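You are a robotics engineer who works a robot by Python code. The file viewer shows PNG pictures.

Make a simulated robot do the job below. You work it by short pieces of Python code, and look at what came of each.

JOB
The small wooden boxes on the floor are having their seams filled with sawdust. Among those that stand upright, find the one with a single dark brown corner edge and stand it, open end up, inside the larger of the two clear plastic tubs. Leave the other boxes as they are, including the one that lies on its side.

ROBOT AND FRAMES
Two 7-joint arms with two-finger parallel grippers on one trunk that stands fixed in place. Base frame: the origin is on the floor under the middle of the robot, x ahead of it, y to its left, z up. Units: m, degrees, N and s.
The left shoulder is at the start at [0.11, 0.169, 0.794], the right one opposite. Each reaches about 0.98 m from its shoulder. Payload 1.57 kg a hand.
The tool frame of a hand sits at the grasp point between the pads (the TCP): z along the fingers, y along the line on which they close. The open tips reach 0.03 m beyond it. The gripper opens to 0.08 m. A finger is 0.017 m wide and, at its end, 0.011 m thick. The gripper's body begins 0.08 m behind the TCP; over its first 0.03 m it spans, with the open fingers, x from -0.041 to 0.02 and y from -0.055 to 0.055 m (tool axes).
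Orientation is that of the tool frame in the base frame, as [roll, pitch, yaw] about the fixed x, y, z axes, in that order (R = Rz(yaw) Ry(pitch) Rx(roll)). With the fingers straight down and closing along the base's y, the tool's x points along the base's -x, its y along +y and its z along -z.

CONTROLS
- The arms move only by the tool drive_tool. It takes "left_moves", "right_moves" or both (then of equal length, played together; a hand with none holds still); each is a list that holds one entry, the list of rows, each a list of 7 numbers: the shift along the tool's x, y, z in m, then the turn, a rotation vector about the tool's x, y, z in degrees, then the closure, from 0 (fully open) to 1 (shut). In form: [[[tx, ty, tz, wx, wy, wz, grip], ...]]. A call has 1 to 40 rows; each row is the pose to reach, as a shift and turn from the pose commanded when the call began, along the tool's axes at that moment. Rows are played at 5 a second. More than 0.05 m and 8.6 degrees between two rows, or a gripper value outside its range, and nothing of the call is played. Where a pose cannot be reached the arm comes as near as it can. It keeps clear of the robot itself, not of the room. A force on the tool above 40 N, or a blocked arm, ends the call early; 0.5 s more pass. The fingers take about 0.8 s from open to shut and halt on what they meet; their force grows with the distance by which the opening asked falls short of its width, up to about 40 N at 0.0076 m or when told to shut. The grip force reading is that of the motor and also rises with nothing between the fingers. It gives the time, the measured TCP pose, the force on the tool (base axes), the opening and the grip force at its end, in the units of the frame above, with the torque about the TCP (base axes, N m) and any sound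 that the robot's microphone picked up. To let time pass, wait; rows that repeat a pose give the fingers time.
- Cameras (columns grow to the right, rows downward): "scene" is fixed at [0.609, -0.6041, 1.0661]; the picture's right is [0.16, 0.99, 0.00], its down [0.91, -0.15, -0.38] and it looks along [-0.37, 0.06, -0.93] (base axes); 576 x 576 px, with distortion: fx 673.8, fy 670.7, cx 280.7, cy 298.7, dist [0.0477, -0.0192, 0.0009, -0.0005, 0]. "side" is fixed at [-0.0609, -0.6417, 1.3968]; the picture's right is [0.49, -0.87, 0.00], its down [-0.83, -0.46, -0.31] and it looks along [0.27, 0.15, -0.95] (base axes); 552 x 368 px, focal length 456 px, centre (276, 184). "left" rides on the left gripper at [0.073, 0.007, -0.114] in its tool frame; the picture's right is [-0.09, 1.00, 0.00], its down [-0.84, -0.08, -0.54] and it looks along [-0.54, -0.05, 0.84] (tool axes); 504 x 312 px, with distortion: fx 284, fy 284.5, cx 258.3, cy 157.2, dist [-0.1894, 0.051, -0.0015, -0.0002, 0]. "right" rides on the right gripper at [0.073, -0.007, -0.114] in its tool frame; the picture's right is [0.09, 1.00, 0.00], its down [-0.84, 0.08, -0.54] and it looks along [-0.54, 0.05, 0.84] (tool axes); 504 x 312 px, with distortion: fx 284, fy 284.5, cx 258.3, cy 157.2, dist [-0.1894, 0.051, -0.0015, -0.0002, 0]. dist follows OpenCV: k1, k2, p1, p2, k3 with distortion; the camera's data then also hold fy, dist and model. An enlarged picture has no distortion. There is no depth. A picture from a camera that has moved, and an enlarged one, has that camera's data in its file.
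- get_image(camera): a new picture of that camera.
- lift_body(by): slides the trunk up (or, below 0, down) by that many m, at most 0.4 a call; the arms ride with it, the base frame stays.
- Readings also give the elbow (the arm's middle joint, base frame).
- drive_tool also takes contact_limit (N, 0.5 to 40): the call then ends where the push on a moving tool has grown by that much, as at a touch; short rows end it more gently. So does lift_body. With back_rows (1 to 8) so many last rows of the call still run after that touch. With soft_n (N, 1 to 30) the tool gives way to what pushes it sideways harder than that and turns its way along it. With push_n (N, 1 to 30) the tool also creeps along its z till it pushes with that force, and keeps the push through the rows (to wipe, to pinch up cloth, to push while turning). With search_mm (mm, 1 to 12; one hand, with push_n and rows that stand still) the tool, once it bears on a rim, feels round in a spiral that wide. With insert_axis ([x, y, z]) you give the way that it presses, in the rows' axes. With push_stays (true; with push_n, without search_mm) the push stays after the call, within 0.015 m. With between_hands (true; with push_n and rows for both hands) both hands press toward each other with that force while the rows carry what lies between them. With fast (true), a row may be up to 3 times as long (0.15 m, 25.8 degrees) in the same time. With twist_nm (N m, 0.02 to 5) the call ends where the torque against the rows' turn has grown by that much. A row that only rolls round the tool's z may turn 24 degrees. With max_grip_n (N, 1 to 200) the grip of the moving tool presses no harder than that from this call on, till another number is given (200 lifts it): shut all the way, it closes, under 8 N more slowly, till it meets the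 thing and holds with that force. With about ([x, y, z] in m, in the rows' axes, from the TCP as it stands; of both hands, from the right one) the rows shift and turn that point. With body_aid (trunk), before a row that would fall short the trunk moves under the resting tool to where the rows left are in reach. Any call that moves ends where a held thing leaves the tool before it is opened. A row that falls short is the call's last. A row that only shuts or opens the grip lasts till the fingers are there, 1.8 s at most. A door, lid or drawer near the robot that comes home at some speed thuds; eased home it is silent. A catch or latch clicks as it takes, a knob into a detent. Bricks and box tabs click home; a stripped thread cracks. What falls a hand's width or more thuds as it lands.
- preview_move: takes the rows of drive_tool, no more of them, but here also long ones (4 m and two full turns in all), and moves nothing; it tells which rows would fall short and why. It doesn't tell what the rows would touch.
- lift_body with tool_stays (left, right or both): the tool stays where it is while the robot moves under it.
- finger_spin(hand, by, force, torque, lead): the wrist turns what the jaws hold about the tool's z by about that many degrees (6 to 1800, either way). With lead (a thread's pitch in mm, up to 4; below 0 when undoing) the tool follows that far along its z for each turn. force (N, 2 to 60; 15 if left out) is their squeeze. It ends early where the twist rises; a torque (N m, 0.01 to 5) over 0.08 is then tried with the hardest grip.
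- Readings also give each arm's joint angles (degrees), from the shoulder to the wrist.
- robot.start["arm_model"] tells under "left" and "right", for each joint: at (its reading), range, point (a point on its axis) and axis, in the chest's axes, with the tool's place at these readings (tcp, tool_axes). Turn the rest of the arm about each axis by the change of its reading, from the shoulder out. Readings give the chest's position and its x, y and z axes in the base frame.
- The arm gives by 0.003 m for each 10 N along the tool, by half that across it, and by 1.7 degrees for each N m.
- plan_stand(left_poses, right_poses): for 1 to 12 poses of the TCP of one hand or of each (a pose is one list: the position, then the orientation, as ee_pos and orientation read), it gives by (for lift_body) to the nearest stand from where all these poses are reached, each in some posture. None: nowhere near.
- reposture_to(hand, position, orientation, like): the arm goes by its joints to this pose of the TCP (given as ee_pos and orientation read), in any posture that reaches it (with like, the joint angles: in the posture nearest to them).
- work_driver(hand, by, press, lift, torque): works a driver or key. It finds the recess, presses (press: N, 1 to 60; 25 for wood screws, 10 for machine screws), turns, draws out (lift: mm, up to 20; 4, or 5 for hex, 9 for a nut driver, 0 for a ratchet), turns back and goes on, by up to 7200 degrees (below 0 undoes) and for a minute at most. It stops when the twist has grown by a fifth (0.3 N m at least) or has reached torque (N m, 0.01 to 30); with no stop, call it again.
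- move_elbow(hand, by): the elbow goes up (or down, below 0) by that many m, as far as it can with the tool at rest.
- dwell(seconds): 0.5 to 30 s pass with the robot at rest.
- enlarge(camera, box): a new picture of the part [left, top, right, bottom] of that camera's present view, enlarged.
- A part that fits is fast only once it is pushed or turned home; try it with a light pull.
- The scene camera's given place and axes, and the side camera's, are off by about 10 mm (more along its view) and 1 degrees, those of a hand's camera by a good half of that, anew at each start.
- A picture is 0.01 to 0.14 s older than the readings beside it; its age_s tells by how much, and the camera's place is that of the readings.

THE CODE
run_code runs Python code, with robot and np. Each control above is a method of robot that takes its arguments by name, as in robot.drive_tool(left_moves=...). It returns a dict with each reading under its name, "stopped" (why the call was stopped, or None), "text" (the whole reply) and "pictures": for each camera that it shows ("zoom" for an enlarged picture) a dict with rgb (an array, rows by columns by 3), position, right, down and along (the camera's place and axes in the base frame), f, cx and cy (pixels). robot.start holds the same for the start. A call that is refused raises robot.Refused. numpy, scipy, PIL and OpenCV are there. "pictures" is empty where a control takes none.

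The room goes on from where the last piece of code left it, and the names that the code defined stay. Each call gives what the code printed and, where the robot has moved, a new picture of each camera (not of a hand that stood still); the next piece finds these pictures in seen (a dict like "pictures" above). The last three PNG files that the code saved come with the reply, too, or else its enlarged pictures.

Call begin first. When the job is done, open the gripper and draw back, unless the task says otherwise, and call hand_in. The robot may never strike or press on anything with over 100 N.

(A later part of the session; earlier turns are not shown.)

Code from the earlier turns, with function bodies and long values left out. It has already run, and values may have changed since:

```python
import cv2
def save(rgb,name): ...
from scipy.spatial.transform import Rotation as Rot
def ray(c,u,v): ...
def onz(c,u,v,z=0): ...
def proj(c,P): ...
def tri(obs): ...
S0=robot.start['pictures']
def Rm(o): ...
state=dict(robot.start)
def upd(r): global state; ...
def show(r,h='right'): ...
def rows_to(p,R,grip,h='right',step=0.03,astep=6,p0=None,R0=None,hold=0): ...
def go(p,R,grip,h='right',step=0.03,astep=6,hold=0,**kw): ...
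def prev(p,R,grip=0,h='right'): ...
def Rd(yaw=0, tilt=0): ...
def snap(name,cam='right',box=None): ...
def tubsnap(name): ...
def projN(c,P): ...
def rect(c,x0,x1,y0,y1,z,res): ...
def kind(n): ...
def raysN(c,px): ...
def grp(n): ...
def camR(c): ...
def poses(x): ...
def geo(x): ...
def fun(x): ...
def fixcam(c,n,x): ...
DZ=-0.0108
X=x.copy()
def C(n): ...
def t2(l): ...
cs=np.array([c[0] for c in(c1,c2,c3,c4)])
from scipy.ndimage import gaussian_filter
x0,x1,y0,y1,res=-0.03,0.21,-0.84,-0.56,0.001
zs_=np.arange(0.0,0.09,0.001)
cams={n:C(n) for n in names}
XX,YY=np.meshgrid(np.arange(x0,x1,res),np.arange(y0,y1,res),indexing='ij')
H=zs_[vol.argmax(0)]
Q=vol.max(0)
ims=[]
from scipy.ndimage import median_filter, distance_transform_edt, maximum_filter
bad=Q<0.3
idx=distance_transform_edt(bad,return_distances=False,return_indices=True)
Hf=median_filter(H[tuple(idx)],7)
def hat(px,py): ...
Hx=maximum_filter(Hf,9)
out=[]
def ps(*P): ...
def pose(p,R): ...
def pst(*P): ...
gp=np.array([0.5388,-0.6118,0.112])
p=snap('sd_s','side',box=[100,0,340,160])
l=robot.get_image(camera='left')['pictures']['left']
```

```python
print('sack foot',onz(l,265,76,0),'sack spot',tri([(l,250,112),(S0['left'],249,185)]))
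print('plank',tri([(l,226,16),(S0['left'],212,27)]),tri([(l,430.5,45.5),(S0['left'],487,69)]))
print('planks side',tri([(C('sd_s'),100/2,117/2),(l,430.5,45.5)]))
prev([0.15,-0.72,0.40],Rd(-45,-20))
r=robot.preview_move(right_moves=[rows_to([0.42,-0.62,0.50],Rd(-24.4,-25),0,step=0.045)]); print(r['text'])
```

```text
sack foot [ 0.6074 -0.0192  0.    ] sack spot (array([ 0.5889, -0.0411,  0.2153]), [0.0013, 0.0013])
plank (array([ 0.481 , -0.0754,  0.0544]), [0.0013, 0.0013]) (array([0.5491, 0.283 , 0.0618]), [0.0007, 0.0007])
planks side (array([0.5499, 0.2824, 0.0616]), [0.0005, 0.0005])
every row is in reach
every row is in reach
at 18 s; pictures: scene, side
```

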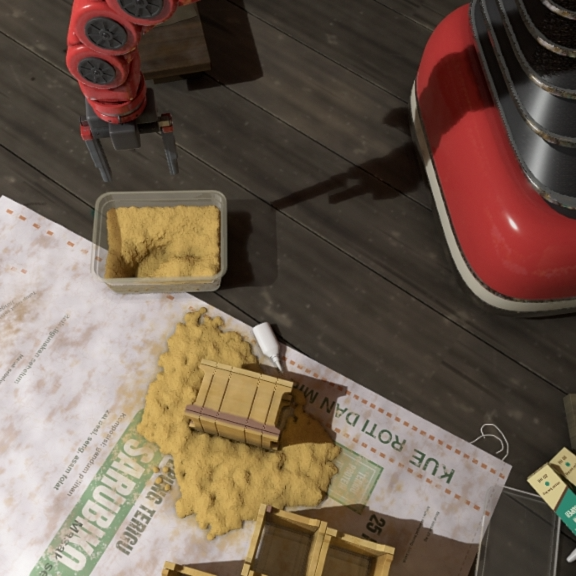

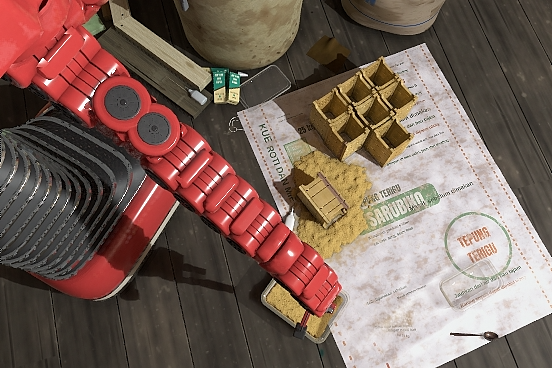

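```python
r=prev([0.48,-0.02,0.43],Rd(0),h='left')
if 'every row' in r['text']: go([0.48,-0.02,0.43],Rd(0),0,h='left')
go([0.42,-0.62,0.50],Rd(-24.4,-25),0)
r=upd(robot.lift_body(by=-0.22,contact_limit=10)); show(r); show(r,'left'); print(r['trunk travel left (down, up)'])
prev(gp,Rd(-24.4,-25)); prev(gp,Rd(-24.4,-20))
```

```text
every row is in reach
stopped None | t 19.5 pos [0.4809, -0.02, 0.4289] ori [179.9, -0.1, -180.0] F [0.3, -0.1, -0.2] T [0.0, -0.01, 0.0] gap 0.08 gf 0.0 q [-8.4, 7.6, -32.3, 25.6, -70.1, -39.3, -4.3] elbow [0.2912, -0.0326, 0.6488]
stopped None | t 23.3 pos [0.4198, -0.6168, 0.4987] ori [180.0, 24.8, 156.0] F [-0.5, 0.5, -0.5] T [-0.01, -0.01, -0.03] gap 0.08 gf 0.1 q [47.1, 11.8, 23.2, 24.0, 57.2, -35.1, -13.8] elbow [0.1838, -0.4592, 0.6461]
stopped None | t 34.4 pos [0.4189, -0.6177, 0.3309] ori [179.9, 24.8, 156.0] F [-0.4, 0.0, -0.4] T [0.0, -0.02, 0.01] gap 0.08 gf 0.0 q [46.5, 11.7, 23.7, 23.8, 58.0, -34.8, -14.0] elbow [0.1862, -0.4585, 0.483]
stopped None | t 34.4 pos [0.4818, -0.02, 0.2607] ori [179.9, -0.1, -180.0] F [0.1, -0.2, -0.3] T [-0.01, 0.02, 0.02] gap 0.08 gf 0.0 q [-7.8, 7.6, -32.8, 25.4, -70.6, -39.0, -4.0] elbow [0.2891, -0.0303, 0.484]
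[-0.103, 0.787]
every row is in reach
right hand would fall short: row 6 (row 6: the arm can't take that pose from this posture; short by 0.007 m and 0.0 degrees; the last pose is in reach with the trunk moved by -0.05 m; with body_aid the robot looks for a place from which the rows are in reach)
at 34 s; pictures: scene, right, left, side
```

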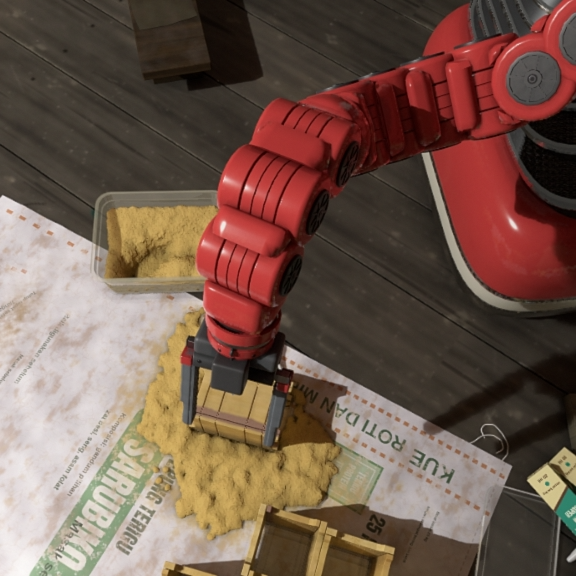

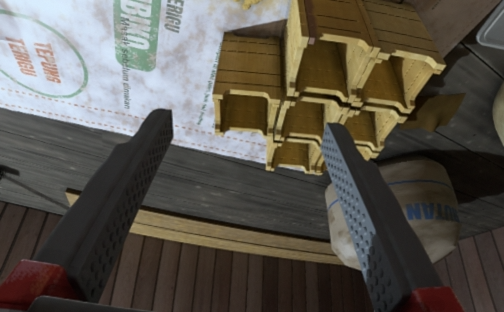

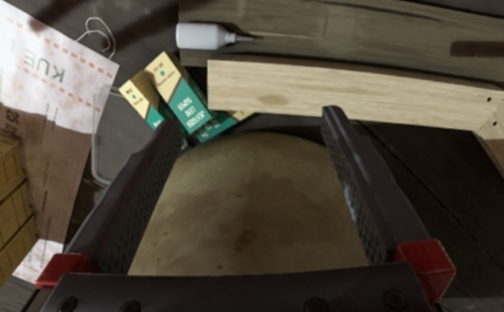

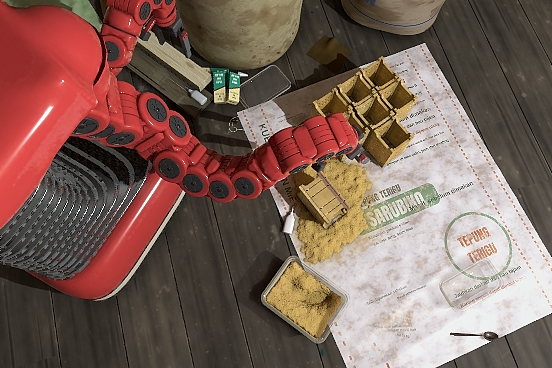

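```python
print(state['chest position'])
r=upd(robot.lift_body(by=-0.05)); print(r['text'])
RG=Rd(-24.4,-25)
pre=gp-RG[:,2]*0.0+np.array([-0.009,0.004,0.085])
go(pre,RG,0.5,step=0.02,hold=2)
p=snap('v11'); 
def CH(p):
    # hand camera with the fitted mount error
    c=dict(p); R=camR(c); o=np.array(c['position'])+R@X[:3]; R=R@Rot.from_rotvec(X[3:6]).as_matrix()
    c['position']=o+p['ee'][1][:,2]*(-DZ); c['right'],c['down'],c['along']=R.T; return c
def mark(c,pts,s=2,col=(255,0,0),im=None):
    if im is None: im=cv2.resize(np.asarray(c['rgb']).astype(np.uint8),None,fx=s,fy=s,interpolation=cv2.INTER_CUBIC)
    for P in pts:
        u=(proj(c,P)+0.5)*s-0.5; cv2.circle(im,tuple(int(round(a)) for a in u),3,col,-1)
    return im
p=snap('v11z',box=[150,0,400,155])
c=CH(p); im=mark(c,cs); ee,Re=p['ee']
im=mark(c,[ee+Re@[0,0,t] for t in np.arange(0,0.1,0.01)],col=(0,255,0),im=im); save(im,'a.png')
```

```text
[0.0001, -0.0008, 0.7058]
clock: 35.3
left_ee_pos: [0.4808, -0.0201, 0.2423]
left_orientation: [179.9, -0.1, -180.0]
left_wrist_force: [-0.2, 0.4, -0.4]
left_ft_torque: [0.02, -0.01, 0.03]
left_finger_gap: 0.08
left_grip_force: 0.1
left_joint angles: [-8.1, 7.6, -32.6, 25.5, -70.3, -39.1, -4.1]
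left_elbow: [0.2908, -0.0309, 0.4636]
left hand out of reach, approached as far as the arm can: row 1 (row 1: the arm would meet the robot's body; short by 0.031 m and 0.0 degrees)
right_ee_pos: [0.4202, -0.6175, 0.3123]
right_orientation: [180.0, 24.9, 156.0]
right_wrist_force: [0.3, 1.0, -0.1]
right_ft_torque: [0.0, 0.0, 0.0]
right_finger_gap: 0.08
right_grip_force: 0.1
right_joint angles: [46.9, 11.7, 23.3, 23.9, 57.4, -35.0, -14.0]
right_elbow: [0.1842, -0.4597, 0.4652]
trunk travel left (down, up): [-0.084, 0.806]
chest position: [0.0012, -0.0004, 0.6867]
chest axes: [[1.0, 0.0, -0.0019], [0.0, 1.0, 0.0015], [0.0019, -0.0015, 1.0]]
stopped None | t 37.5 pos [0.5298, -0.6083, 0.1973] ori [-179.9, 24.8, 155.9] F [0.3, 0.4, -1.1] T [0.0, 0.0, 0.0] gap 0.0401 gf 0.0 q [26.0, 13.7, 19.1, 13.6, 38.0, -26.1, -23.2] elbow [0.2956, -0.4266, 0.4263]
at 37 s; pictures: scene, right, left, side, a.png
```

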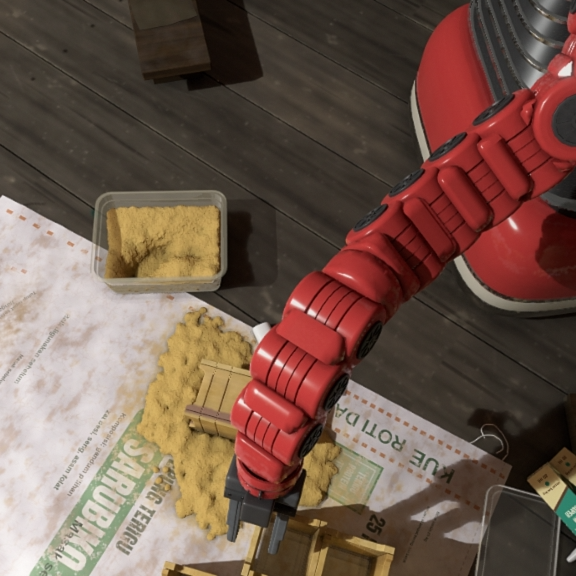

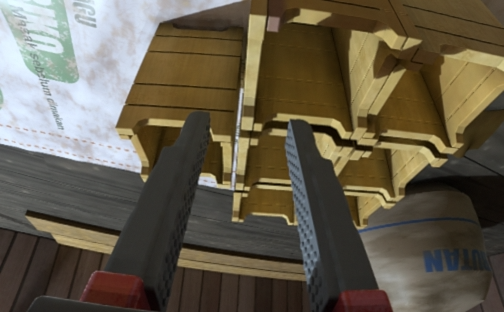

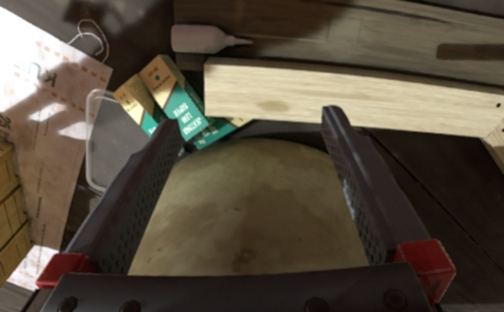

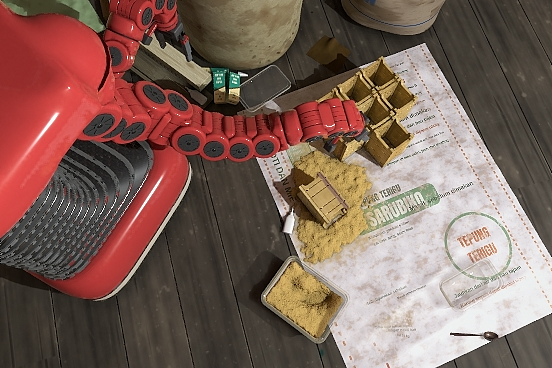

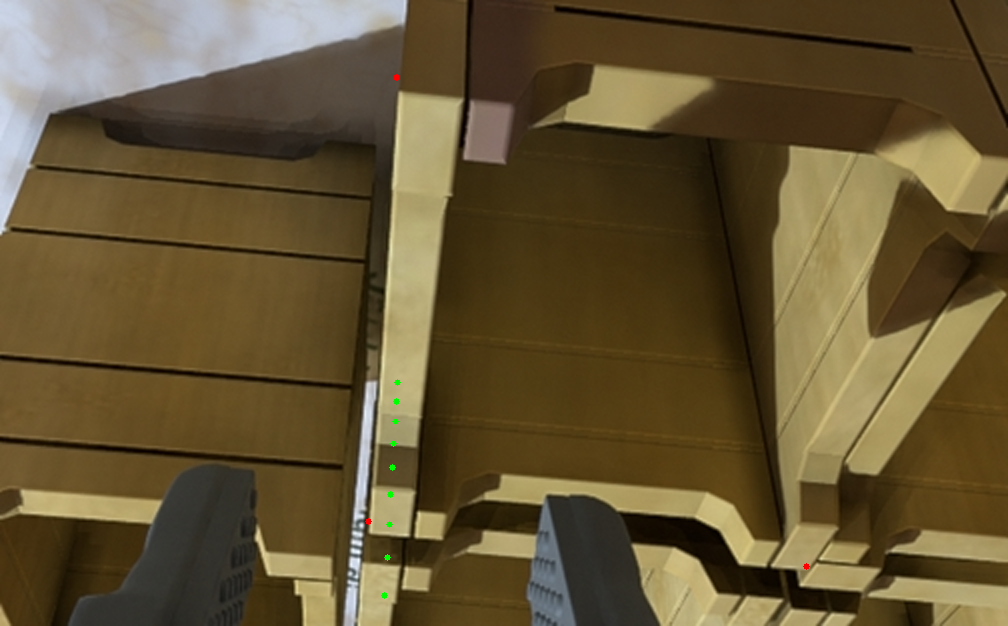

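```python
xp=np.array([np.cos(np.radians(-24.4)),np.sin(np.radians(-24.4)),0]); yp=np.array([-xp[1],xp[0],0])
g=gp-0.003*xp+0.0005*yp
r=prev(g,RG,0.5)
if 'every row' in r['text']:
    r=go(g,RG,0.5,step=0.008,hold=2,contact_limit=4); print(r['text'])
p=snap('sc_g','scene',box=[200,440,340,576]); save(p['rgb'],'a.png')
p=snap('sd_g','side',box=[310,90,420,170]); save(p['rgb'],'b.png')
```

```text
every row is in reach
stopped None | t 41.4 pos [0.5368, -0.611, 0.1098] ori [179.8, 25.1, 155.2] F [0.0, -0.1, -1.1] T [-0.02, 0.02, 0.02] gap 0.0401 gf 0.0 q [28.0, 17.0, 13.9, 5.1, 33.0, -18.1, -36.8] elbow [0.3283, -0.4207, 0.4095]
clock: 41.4
left_ee_pos: [0.4809, -0.0195, 0.2419]
left_orientation: [179.9, -0.1, -180.0]
left_wrist_force: [-0.1, -0.1, 0.2]
left_mean force: [-0.11, 0.0, -0.16]
left_ft_torque: [0.04, -0.02, -0.02]
left_finger_gap: 0.08
left_grip_force: 0.0
left_joint angles: [-8.1, 7.6, -32.6, 25.5, -70.3, -39.1, -4.1]
left_elbow: [0.2908, -0.0309, 0.4636]
right_ee_pos: [0.5368, -0.611, 0.1098]
right_orientation: [179.8, 25.1, 155.2]
right_wrist_force: [0.0, -0.1, -1.1]
right_mean force: [-0.38, -0.23, -0.02]
right_ft_torque: [-0.02, 0.02, 0.02]
right_finger_gap: 0.0401
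right_grip_force: 0.0
right_joint angles: [28.0, 17.0, 13.9, 5.1, 33.0, -18.1, -36.8]
right_elbow: [0.3283, -0.4207, 0.4095]
right joints allow a turn about the tool's z of: [230.0, -140.0]
trunk travel left (down, up): [-0.084, 0.806]
chest position: [0.0015, -0.0003, 0.6868]
chest axes: [[1.0, 0.0, -0.0023], [0.0, 1.0, 0.0015], [0.0023, -0.0015, 1.0]]
at 41 s; pictures: scene, right, side, a.png, b.png
```

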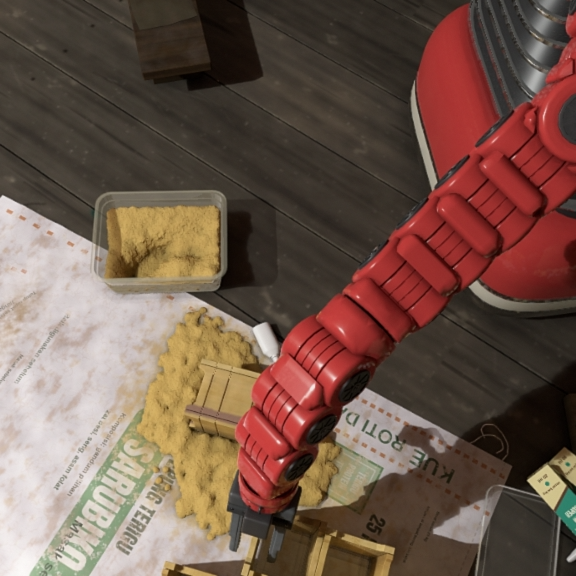

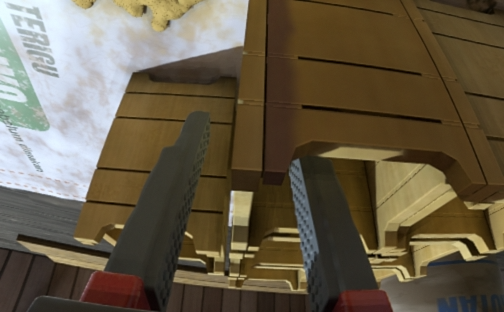

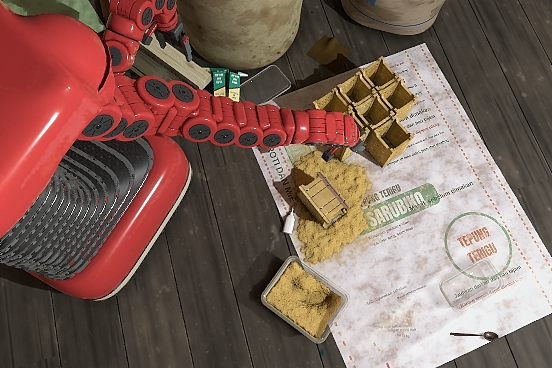

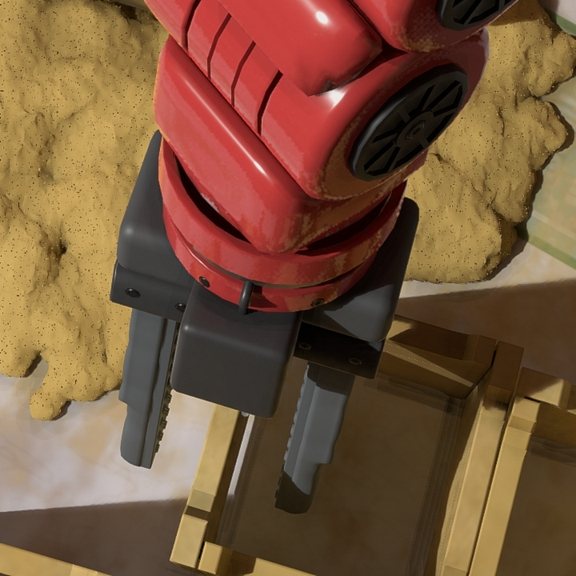

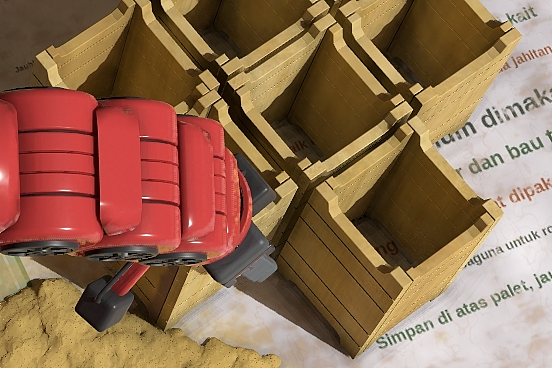

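```python
rows=[[0,0,0,0,0,0,gv] for gv in (0.6,0.7,0.78,0.84,0.88,1,1,1,1)]
r=upd(robot.drive_tool(right_moves=[rows],max_grip_n=22)); show(r); print(r.get('right_mean force'))
Pg=np.array(r['right_ee_pos']); Rg=Rm(r['right_orientation'])
```

```text
stopped None | t 44.6 pos [0.5366, -0.6106, 0.11] ori [-180.0, 25.1, 155.3] F [0.3, -0.7, -0.8] T [-0.05, 0.01, -0.04] gap 0.0082 gf 19.8 q [27.6, 16.9, 14.0, 5.2, 33.0, -18.2, -36.4] elbow [0.3296, -0.4192, 0.4095]
[-0.03, -0.17, -0.03]
at 45 s; pictures: scene, right, side
```

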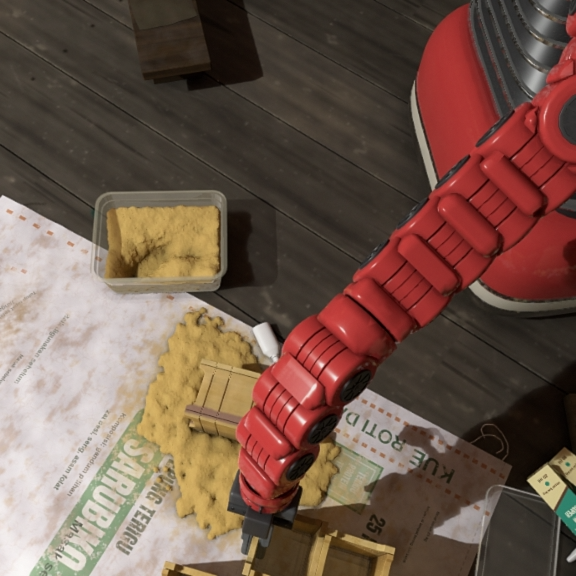

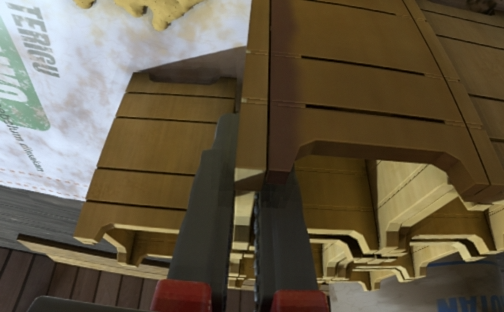

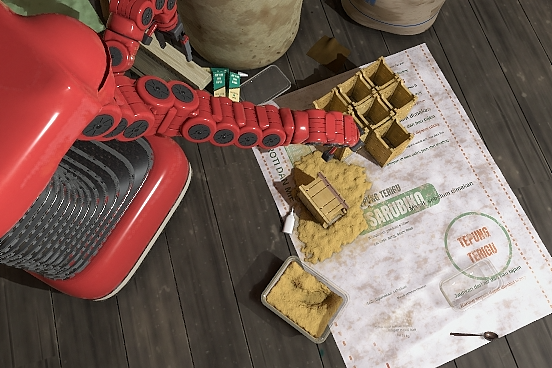

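```python
r=go(Pg+[0,0,0.015]-0.005*yp-0.003*xp,Rg,1,step=0.003,hold=3,contact_limit=8); print(r.get('right_mean force'))
p=snap('sc_h','scene',box=[200,440,400,576]); save(p['rgb'],'a.png')
```

```text
stopped None | t 46.7 pos [0.5309, -0.6134, 0.1259] ori [-179.8, 25.0, 155.4] F [0.3, 0.4, -2.1] T [-0.06, 0.02, 0.01] gap 0.0082 gf 19.6 q [26.7, 15.8, 15.5, 7.4, 34.2, -20.0, -33.5] elbow [0.321, -0.421, 0.4097]
[-0.19, -0.26, -1.87]
at 47 s; pictures: scene, right, side, a.png
```

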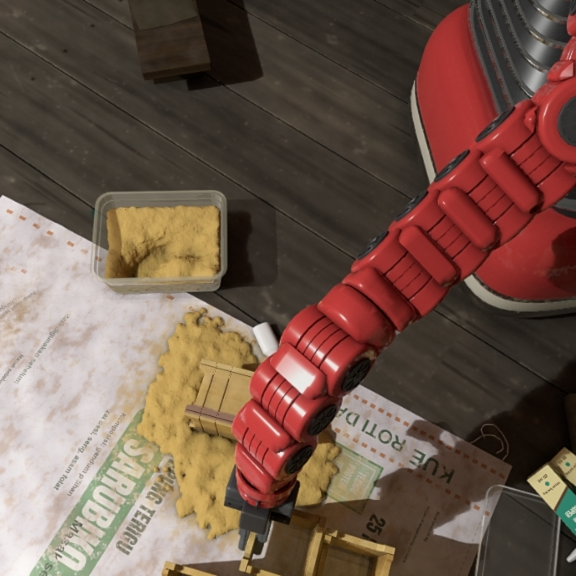

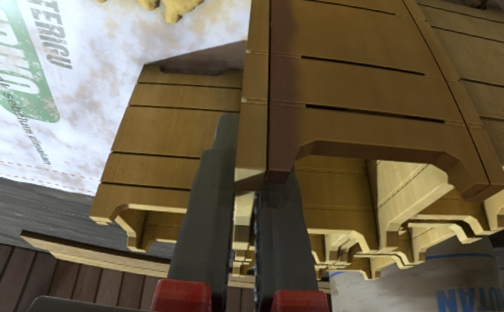

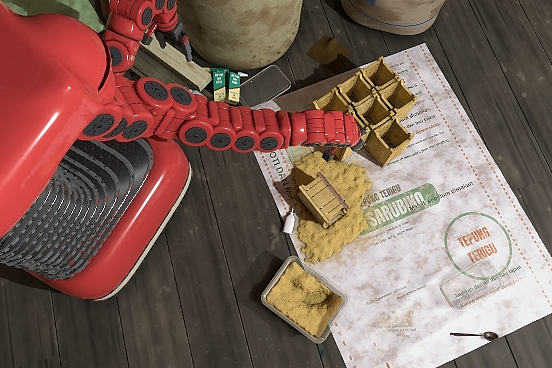

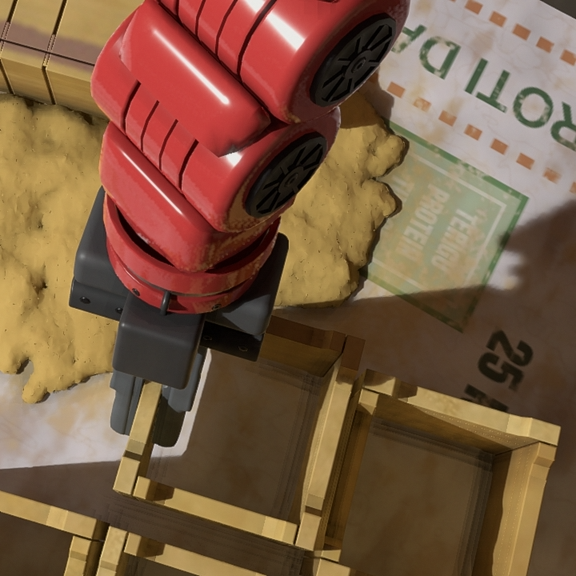

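```python
t=Pg+[0,0,0.19]-0.02*yp-0.02*xp
r=prev(t,Rg,1)
if 'every row' in r['text']:
    r=go(t,Rg,1,step=0.01,hold=2); print(r.get('right_mean force'))
p=snap('sd_h','side',box=[290,45,440,175]); save(p['rgb'],'a.png')
```

```text
every row is in reach
stopped None | t 50.9 pos [0.5099, -0.6212, 0.3005] ori [179.6, 25.2, 155.3] F [0.2, 0.4, -0.7] T [-0.03, 0.06, 0.01] gap 0.0082 gf 20.4 q [32.3, 14.5, 21.5, 18.7, 44.1, -32.5, -16.7] elbow [0.2725, -0.4525, 0.4707]
[-0.36, -0.12, -1.33]
at 51 s; pictures: scene, right, side, a.png
```

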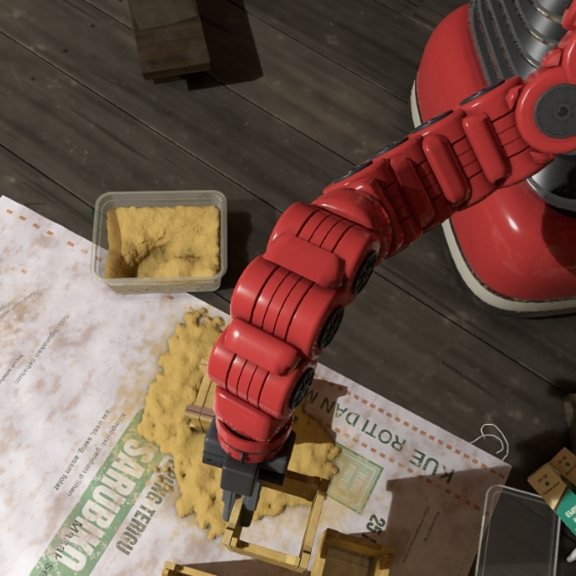

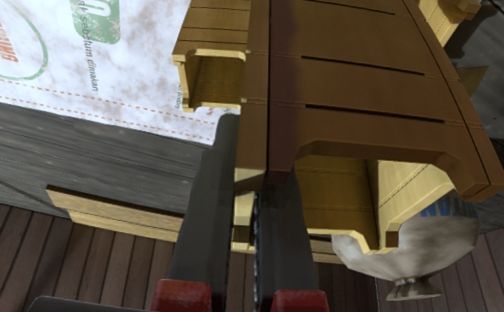

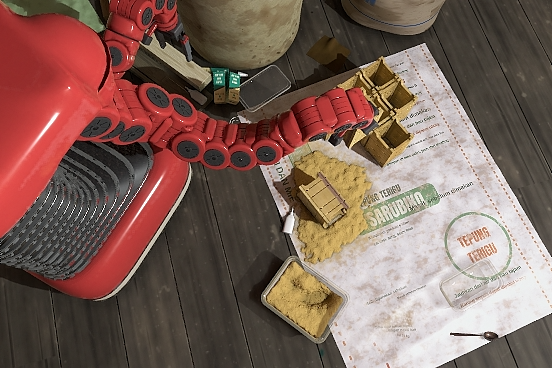

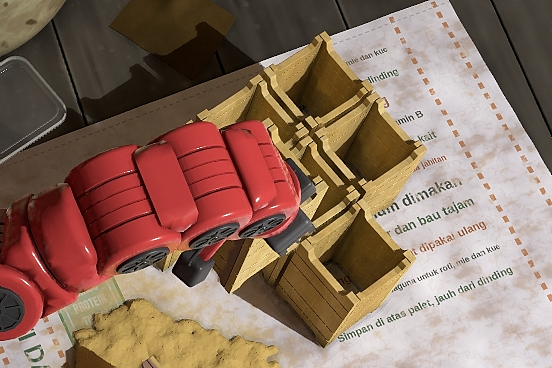

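```python
from scipy.optimize import linprog
tc=np.array([0.054,-0.698]); ty=-6.6
def R2(a): return Rot.from_euler('z',a,degrees=True).as_matrix()[:2,:2]
pts=[]
for s in np.arange(-0.043,0.0431,0.004):
    for e in (0.037,0.043):
        lift=np.clip((0.032-abs(s))/0.008,0,1)*0.008
        pts+= [(s,e,lift),(s,-e,lift),(e,s,lift),(-e,s,lift)]
pts=np.array(pts)
Hs=gaussian_filter(Hf,1.5)
def rest(c,yw):
    q=pts[:,:2]@R2(yw).T; w=q+c
    h=Hs[np.round((w[:,0]-x0)/res).astype(int),np.round((w[:,1]-y0)/res).astype(int)]-pts[:,2]
    s=linprog([1,0,0],A_ub=-np.c_[np.ones(len(q)),q],b_ub=-h,bounds=[(None,None)]*3)
    return s.x
for dy in (-8,0,8):
    print('yaw',ty+dy); vs=np.arange(-0.04,0.0401,0.005)
    print('      ',' '.join('%5.0f'%(v*1000) for v in vs))
    for u in np.arange(-0.015,0.0151,0.005):
        print('%5.0f '%(u*1000),' '.join('%5.1f'%np.degrees(np.hypot(*rest(tc+R2(ty)@[u,v],ty+dy)[1:])) for v in vs))
im=cv2.applyColorMap(np.clip((Hs-0.03)/0.035*255,0,255).astype(np.uint8),cv2.COLORMAP_TURBO)[...,::-1].copy()
im=cv2.resize(im,None,fx=4,fy=4)
def poly(c,yw,hx,hy,col):
    w=np.array([[-hx,-hy],[-hx,hy],[hx,hy],[hx,-hy]])@R2(yw).T+c
    cv2.polylines(im,[np.int32(np.c_[(w[:,1]-y0)/res*4,(w[:,0]-x0)/res*4])],True,col,2)
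poly(tc,ty,0.0675,0.0925,(255,255,255)); poly(tc+R2(ty)@[0,0.03],ty,0.044,0.044,(0,0,0)); poly(tc+R2(ty)@[0.005,-0.03],ty,0.044,0.044,(255,0,255))
save(im,'a.png')
```

```text
yaw -14.6
         -40   -35   -30   -25   -20   -15   -10    -5    -0     5    10    15    20    25    30    35    40
  -15   13.0  11.6  10.5   7.9  10.4   9.3   3.0   7.7   4.6   3.0   3.6   4.1   5.1   5.7   5.4   5.9   5.7
  -10   10.7  10.8   8.0   7.9  10.6  14.6   2.3   7.2   6.1   2.9   2.2   2.6   3.5   3.9   4.3   5.1   5.4
   -5    5.9   5.8   5.8   6.7   9.3   9.6  13.1   4.4   6.1   1.5   1.9   2.2   2.7   2.9   6.6  10.1   0.8
    0    4.7   4.7   4.8   5.5   8.6  13.1  10.1   5.0   4.0   0.7   1.9   2.1   1.7  13.0  17.1   8.6   1.6
    5    4.9   4.9   3.5   4.5   8.2  15.1  17.2  10.6   6.2   2.7   1.0   2.6  19.2  14.7  17.7  14.2   3.5
   10    4.2   3.7   2.8   3.6   7.4  10.6  14.1  14.8   7.5   5.0   3.1  10.5  15.5  15.2  14.1  13.9  15.2
   15    4.5   3.6   2.4   3.6   7.0  10.3  14.6   8.4   5.9   2.3   3.5   6.5   9.9   9.7  11.8  12.6  13.9
yaw -6.6
         -40   -35   -30   -25   -20   -15   -10    -5    -0     5    10    15    20    25    30    35    40
  -15   10.4  12.0  13.1   7.6   6.4   6.5   5.0   4.9   5.4   6.8   6.9   7.5   8.2  14.7   5.4   4.1   6.9
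  -10    5.5   5.8   7.5   6.2   4.6   3.4   5.9   2.6   2.6   3.3   3.8   5.2   5.7  10.6  10.1   4.1   9.2
   -5    4.2   7.5   5.9   8.6  10.7   2.0   2.0   2.1   1.9   2.0   2.2   3.5   3.8   3.2  13.5  13.0   2.8
    0    5.1   5.9   4.9   8.6  11.1   9.2   2.9   2.5   2.8   2.6   2.4   2.8   2.6   2.3   8.9  11.8   1.2
    5    5.9   4.7   3.7   5.4   8.1  11.1   9.7   1.6   1.5   1.6   1.9   2.6   8.0  11.6  11.9   5.5   3.6
   10    4.8   3.1   3.5   7.8  12.4  15.2  15.2   6.9   3.1   1.8   1.4   9.6   9.9  10.3  11.9   6.2   5.4
   15    2.1   2.7   0.8   7.4  11.8  14.4  13.7   9.3   6.7   4.9   5.5   6.1   6.2   8.0  10.2   7.0   7.4
yaw 1.4000000000000004
         -40   -35   -30   -25   -20   -15   -10    -5    -0     5    10    15    20    25    30    35    40
  -15    7.5   7.5   9.7  10.4   9.4   9.2   8.3   8.1   8.8  10.1  11.4  11.4  12.2   8.6  10.8   9.4   6.5
  -10    7.8   6.2   9.0   7.3   6.5   6.0   6.0   5.7   6.6   6.7   8.0   8.7   8.7   6.5   5.9   7.9   6.4
   -5    3.8   5.5   8.7   5.1   5.4   9.9   3.7   3.0   4.0   4.9   6.0   6.6   6.6   5.7   7.9   6.8   6.4
    0    8.0   5.8   7.6  10.0   3.7   3.2   2.5   3.0   3.8   4.3   5.7   6.1   6.0   7.9   8.2   7.6   3.1
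    5    5.3   4.3   7.7  14.6   6.2   2.8   2.8   3.6   4.3   5.3   6.2   5.8   7.5   6.5   8.7   8.7   3.6
   10    4.1   3.1   7.1  12.5   8.8   8.4   2.7   3.7   3.4   3.5   4.1   4.4   5.6   8.2   6.4  10.7   6.1
   15    3.2   1.7   6.9  11.9  14.1   8.4   7.8   7.0   3.6   2.6   4.1   5.3   6.7   9.1   8.1   8.6   9.3
at 51 s; pictures: a.png
```

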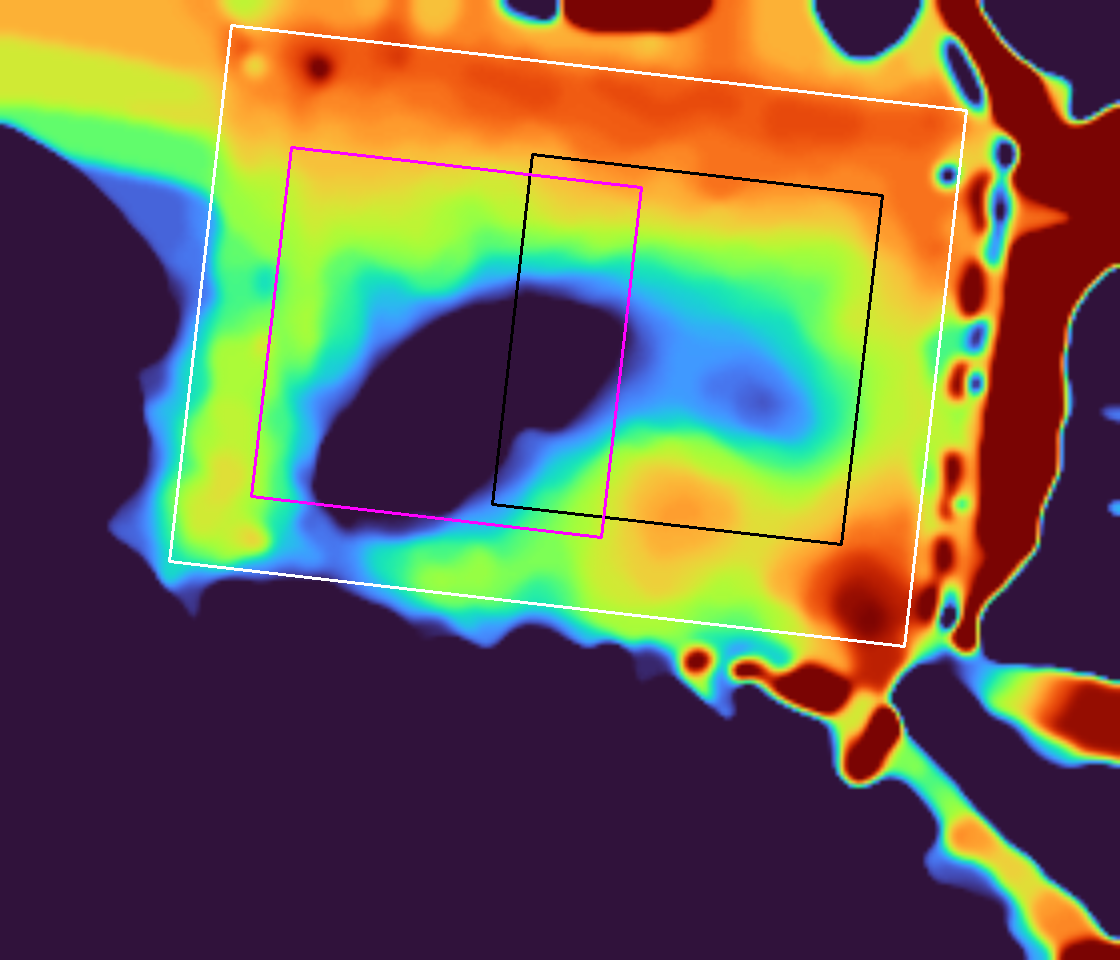

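```python
from scipy.spatial import ConvexHull
def tilts(c,yw):
    q=pts[:,:2]@R2(yw).T; w=q+c
    h=Hs[np.round((w[:,0]-x0)/res).astype(int),np.round((w[:,1]-y0)/res).astype(int)]-pts[:,2]
    E=ConvexHull(np.c_[q,h],qhull_options='QJ').equations; E=E[E[:,2]>0.2]
    a=-E[:,3]/E[:,2]; b=-E[:,:2]/E[:,2:3]
    offs=np.array([[0,0]]+[[0.007*np.cos(t),0.007*np.sin(t)] for t in np.arange(8)*np.pi/4])
    k=(a[None]+offs@b.T).argmin(1)
    return np.degrees(np.arctan(np.linalg.norm(b[k],axis=1))).max(),a[k[0]]
us=np.arange(-0.018,0.0181,0.003); vs=np.arange(-0.045,0.0451,0.003); best=[]
for dy in range(-42,46,6):
    ext=0.044*(abs(np.cos(np.radians(dy)))+abs(np.sin(np.radians(dy))))
    T=np.array([[tilts(tc+R2(ty)@[u,v],ty+dy)[0] for v in vs] for u in us]); Tm=maximum_filter(T,3)
    for i,u in enumerate(us):
        for j,v in enumerate(vs):
            m=min(0.0675-abs(u)-ext,0.0925-abs(v)-ext)
            if m>0.005: best.append((round(float(Tm[i,j]),1),round(float(T[i,j]),1),dy,round(float(u),3),round(float(v),3),round(float(m),3)))
best.sort()
for b in best[:25]: print(b)
```

```text
(3.1, 2.6, 0, 0.018, -0.033, 0.006)
(3.2, 1.5, 0, 0.015, -0.033, 0.009)
(3.5, 3.1, 0, 0.018, -0.03, 0.006)
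(3.7, 1.8, 0, 0.012, -0.033, 0.012)
(4.1, 2.6, -6, 0.009, -0.03, 0.01)
(4.2, 2.8, 0, 0.018, -0.036, 0.006)
(4.2, 3.0, 0, 0.018, -0.042, 0.006)
(4.2, 3.2, 0, 0.018, -0.039, 0.006)
(4.2, 3.4, 6, 0.012, -0.036, 0.007)
(4.3, 2.9, 0, 0.015, -0.036, 0.009)
(4.5, 2.6, 0, 0.009, -0.033, 0.015)
(4.6, 2.8, -6, 0.006, -0.03, 0.013)
(4.6, 3.3, -6, 0.012, -0.033, 0.007)
(4.6, 3.7, -6, 0.012, -0.036, 0.007)
(4.7, 4.2, 0, 0.015, -0.039, 0.009)
(4.8, 3.2, 0, 0.012, -0.036, 0.012)
(4.9, 3.4, -6, 0.009, -0.033, 0.01)
(4.9, 3.7, 6, 0.009, -0.036, 0.008)
(5.0, 3.9, -6, 0.012, -0.039, 0.005)
(5.1, 4.0, 0, 0.015, -0.042, 0.007)
(5.1, 4.2, 6, 0.012, -0.039, 0.005)
(5.2, 4.5, -12, 0.003, -0.03, 0.01)
(5.3, 3.3, -6, 0.009, -0.027, 0.01)
(5.3, 3.7, 0, 0.009, -0.036, 0.013)
(5.3, 4.2, -6, 0.009, -0.036, 0.008)
at 51 s; pictures: none, as the robot has not moved
```

```python
def sgm(cost,P1=0.04,P2=0.6):
    tot=np.zeros_like(cost)
    for ax in(1,2):
        for rev in(0,1):
            c=np.moveaxis(cost,ax,0); c=c[::-1] if rev else c
            L=np.zeros_like(c); L[0]=c[0]
            for i in range(1,len(c)):
                p=L[i-1]; m=p.min(0); b=np.minimum(p,m+P2)
                for k in(1,2,3):
                    b[k:]=np.minimum(b[k:],p[:-k]+P1*k*k); b[:-k]=np.minimum(b[:-k],p[k:]+P1*k*k)
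                L[i]=c[i]+b-m
            L=L[::-1] if rev else L
            tot+=np.moveaxis(L,0,ax)
    return tot
vol2=[]
nm=['v5z','v6z','v7z','v8z','v9z','v10z']
for z in zs_:
    ims=[]
    for n in nm:
        uv=projN(cams[n],np.stack([XX,YY,XX*0+z],-1)).astype(np.float32)
        g_=cv2.remap(cams[n]['g'],uv[...,0],uv[...,1],cv2.INTER_LINEAR,borderMode=cv2.BORDER_REPLICATE); m=cv2.remap(cams[n]['m'],uv[...,0],uv[...,1],cv2.INTER_LINEAR)
        g_=g_-cv2.GaussianBlur(g_,(0,0),1.5); g_=g_/np.sqrt(cv2.GaussianBlur(g_*g_,(0,0),1.5)+1e-5)
        ims.append((g_*m,m))
    s=sum(a for a,m in ims); s2=sum(a*a for a,m in ims); w=sum(m for a,m in ims)
    vol2.append(cv2.GaussianBlur((s*s-s2).astype(np.float32),(0,0),1.2)/(cv2.GaussianBlur((w*w-w).astype(np.float32),(0,0),1.2)+4))
vol2=np.array(vol2); H2=zs_[sgm(-vol2,0.08,2.0).argmin(0)]
Hs=gaussian_filter(median_filter(H2,5),1.0)
im=cv2.applyColorMap(np.clip((Hs-0.03)/0.035*255,0,255).astype(np.uint8),cv2.COLORMAP_TURBO)[...,::-1].copy()
im=cv2.resize(im,None,fx=4,fy=4)
poly(tc,ty,0.0675,0.0925,(255,255,255)); poly(tc+R2(ty)@[0.012,-0.033],ty,0.044,0.044,(255,0,255)); save(im[:750],'a.png')
uv=projN(cams['v7z'],np.stack([XX,YY,Hs],-1)).astype(np.float32)
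im=cv2.resize(cv2.remap(cams['v7z']['rgb'].astype(np.uint8),uv[...,0],uv[...,1],cv2.INTER_CUBIC),None,fx=4,fy=4,interpolation=cv2.INTER_CUBIC)
poly(tc,ty,0.0675,0.0925,(255,255,255)); poly(tc+R2(ty)@[0.012,-0.033],ty,0.044,0.044,(255,0,255)); save(im[:750],'b.png')
best=[]
for dy in range(-24,25,6):
    ext=0.044*(abs(np.cos(np.radians(dy)))+abs(np.sin(np.radians(dy))))
    T=np.array([[tilts(tc+R2(ty)@[u,v],ty+dy)[0] for v in vs] for u in us]); Tm=maximum_filter(T,3)
    for i,u in enumerate(us):
        for j,v in enumerate(vs):
            m=min(0.0675-abs(u)-ext,0.0925-abs(v)-ext)
            if m>0.005: best.append((round(float(Tm[i,j]),1),round(float(T[i,j]),1),dy,round(float(u),3),round(float(v),3),round(float(m),3)))
best.sort()
for b in best[:25]: print(b)
```

```text
(3.4, 0.9, 0, 0.018, -0.036, 0.006)
(3.5, 1.5, 0, 0.012, -0.033, 0.012)
(3.7, 1.2, 0, 0.015, -0.033, 0.009)
(3.7, 2.9, 0, 0.018, -0.033, 0.006)
(3.9, 2.8, 6, 0.012, -0.036, 0.007)
(4.0, 2.3, 0, 0.015, -0.036, 0.009)
(4.0, 3.5, 6, 0.012, -0.039, 0.005)
(4.3, 3.0, 0, 0.018, -0.039, 0.006)
(4.5, 2.3, 0, 0.009, -0.033, 0.015)
(4.5, 2.6, -6, 0.009, -0.03, 0.01)
(4.5, 2.8, 0, 0.012, -0.036, 0.012)
(4.5, 3.5, 0, 0.018, -0.042, 0.006)
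(4.6, 3.1, -6, 0.006, -0.03, 0.013)
(4.6, 3.3, -6, 0.012, -0.036, 0.007)
(4.6, 3.4, 0, 0.009, -0.036, 0.013)
(4.6, 3.4, 6, 0.009, -0.036, 0.008)
(4.7, 3.4, 0, 0.015, -0.039, 0.009)
(4.8, 2.7, -6, 0.009, -0.033, 0.01)
(4.8, 4.3, -6, 0.012, -0.039, 0.005)
(5.1, 3.9, 6, 0.009, -0.039, 0.005)
(5.1, 4.3, 0, 0.015, -0.042, 0.007)
(5.2, 3.5, 0, 0.006, -0.033, 0.016)
(5.2, 3.6, -6, 0.003, -0.03, 0.014)
(5.2, 4.3, -12, 0.003, -0.03, 0.01)
(5.3, 4.2, -6, 0.009, -0.036, 0.008)
at 51 s; pictures: a.png, b.png
```

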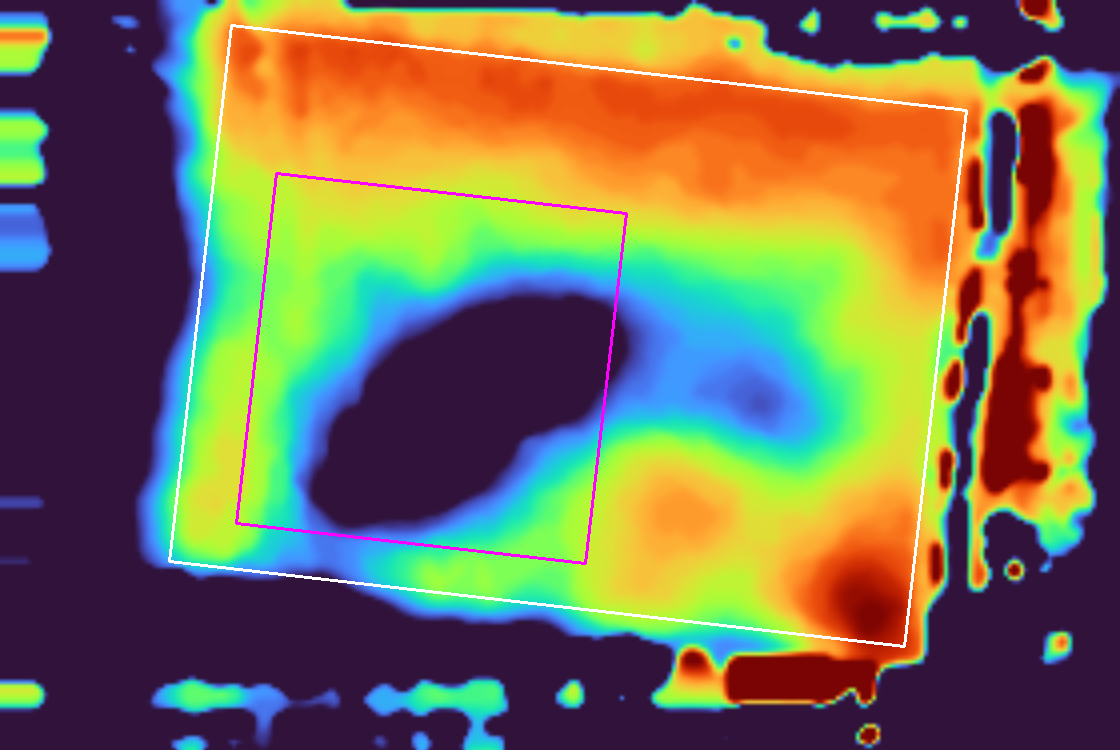

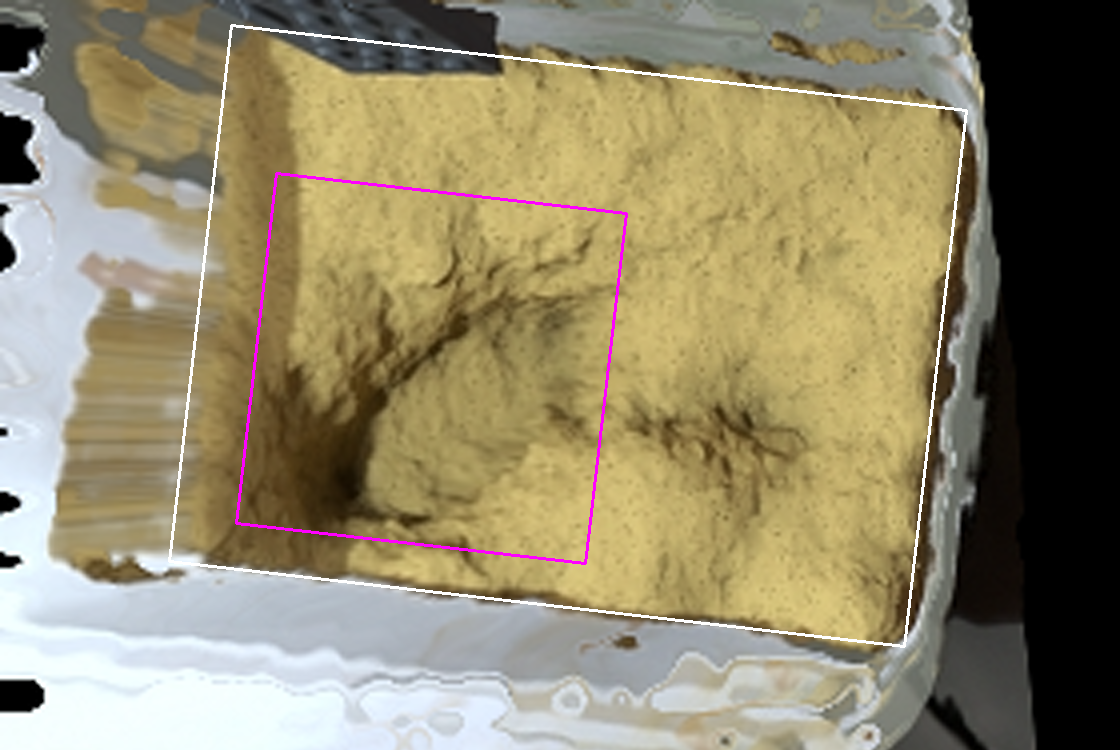

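```python
bc=tc+R2(ty)@[0.011,-0.033]
dl=-72.2
Rz=lambda a:Rot.from_euler('z',a,degrees=True).as_matrix()
off=np.array([0.555,-0.5756,0])-Pg
Rt=Rz(dl)@Rg
def tcp_for(c,zb): return np.r_[c,zb]-Rz(dl)@off
boxl=np.array([Rg.T@(np.array([0.555,-0.5756,0])+sx*0.044*xp+sy*0.044*yp+[0,0,z]-Pg) for z in(0,0.139) for sx,sy in((-1,-1),(-1,1),(1,1),(1,-1))])
print(bc,tcp_for(bc,0.05))
mid=np.array([0.28,-0.73,0.30])
r=prev(mid,Rz(dl/2)@Rg,1)
if 'every row' in r['text']:
    go(mid,Rz(dl/2)@Rg,1,step=0.02,astep=3)
    r=prev(tcp_for(bc,0.17),Rt,1)
    if 'every row' in r['text']:
        go(tcp_for(bc,0.17),Rt,1,step=0.02,astep=3,hold=2)
        prev(tcp_for(bc,0.03),Rt,1)
```

```text
[ 0.0611 -0.732 ] [ 0.0222 -0.7252  0.16  ]
every row is in reach
stopped stopped in row 12 (left hand): the arm was blocked (arm near the robot's body); the commanded pose is now the measured one | t 53.5 pos [0.3426, -0.7002, 0.2992] ori [-179.8, 25.0, 128.8] F [-0.4, -0.8, -1.7] T [-0.03, 0.06, -0.04] gap 0.0082 gf 19.8 q [43.3, 11.8, 28.9, 20.3, 53.2, -31.7, -0.7] elbow [0.1619, -0.4675, 0.4751]
every row is in reach
stopped stopped in row 4 (left hand): the arm was blocked (arm near the robot's body); the commanded pose is now the measured one | t 54.6 pos [0.3168, -0.7006, 0.2984] ori [-179.9, 25.3, 125.2] F [0.5, 0.9, -1.8] T [-0.02, 0.08, 0.02] gap 0.0082 gf 19.4 q [46.4, 11.0, 29.8, 21.2, 55.3, -31.6, 3.0] elbow [0.1413, -0.4666, 0.4692]
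every row is in reach
at 55 s; pictures: scene, right, side
```

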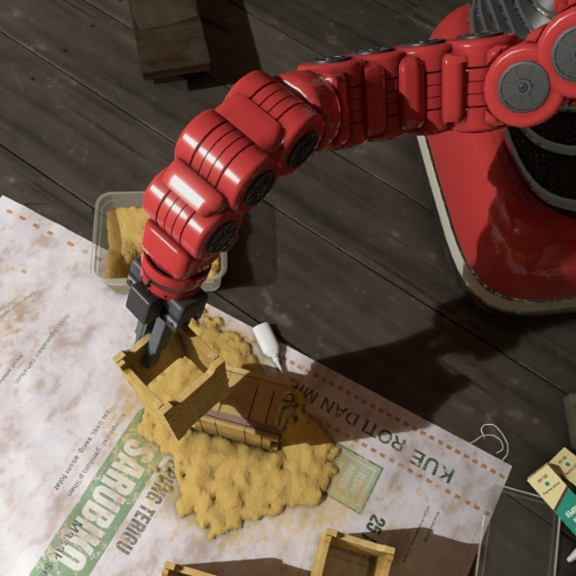

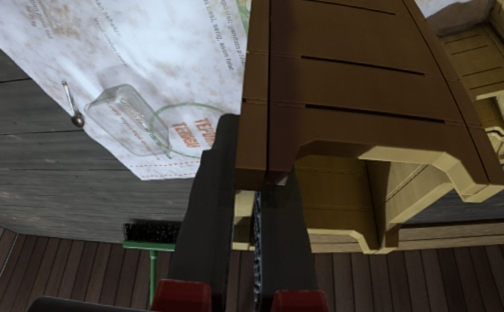

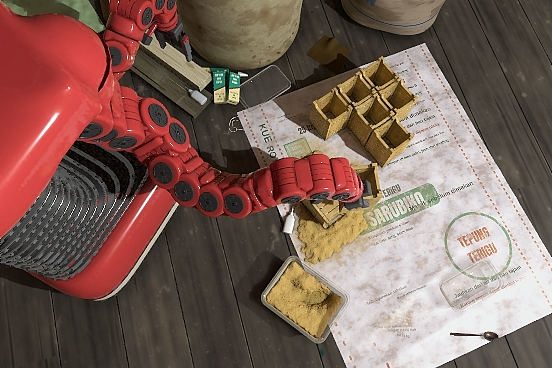

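```python
show(state,'left'); print(state['chest position'])
r=upd(robot.lift_body(by=0.06)); print(r['text'])
prev(tcp_for(bc,0.17),Rt,1); prev(tcp_for(bc,0.03),Rt,1)
```

```text
stopped stopped in row 4 (left hand): the arm was blocked (arm near the robot's body); the commanded pose is now the measured one | t 54.6 pos [0.4809, -0.0194, 0.2418] ori [179.9, -0.1, -180.0] F [0.5, 0.1, -0.5] T [-0.01, -0.01, 0.0] gap 0.08 gf 0.1 q [-7.9, 7.6, -32.6, 25.4, -70.3, -39.1, -4.1] elbow [0.2908, -0.0309, 0.4636]
[0.0012, -0.0005, 0.6868]
clock: 56.0
left_ee_pos: [0.4803, -0.0202, 0.3006]
left_orientation: [179.9, -0.1, -180.0]
left_wrist_force: [-0.5, -0.3, 0.9]
left_ft_torque: [-0.01, -0.03, 0.03]
left_finger_gap: 0.08
left_grip_force: 0.1
left_joint angles: [-8.2, 7.6, -32.4, 25.5, -70.1, -39.2, -4.1]
left_elbow: [0.2911, -0.0327, 0.5217]
right_ee_pos: [0.3166, -0.7019, 0.3574]
right_orientation: [-179.8, 25.4, 125.1]
right_wrist_force: [-0.5, 0.3, -1.5]
right_ft_torque: [-0.03, 0.05, 0.03]
right_finger_gap: 0.0082
right_grip_force: 20.3
right_joint angles: [47.1, 11.0, 29.5, 21.4, 55.0, -31.8, 3.0]
right_elbow: [0.138, -0.4672, 0.5276]
trunk travel left (down, up): [-0.146, 0.744]
chest position: [0.0017, -0.0014, 0.7456]
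chest axes: [[1.0, 0.0, -0.0018], [0.0, 1.0, 0.0018], [0.0018, -0.0018, 1.0]]
stops so far: 2
every row is in reach
every row is in reach
at 56 s; pictures: scene, right, left, side
```

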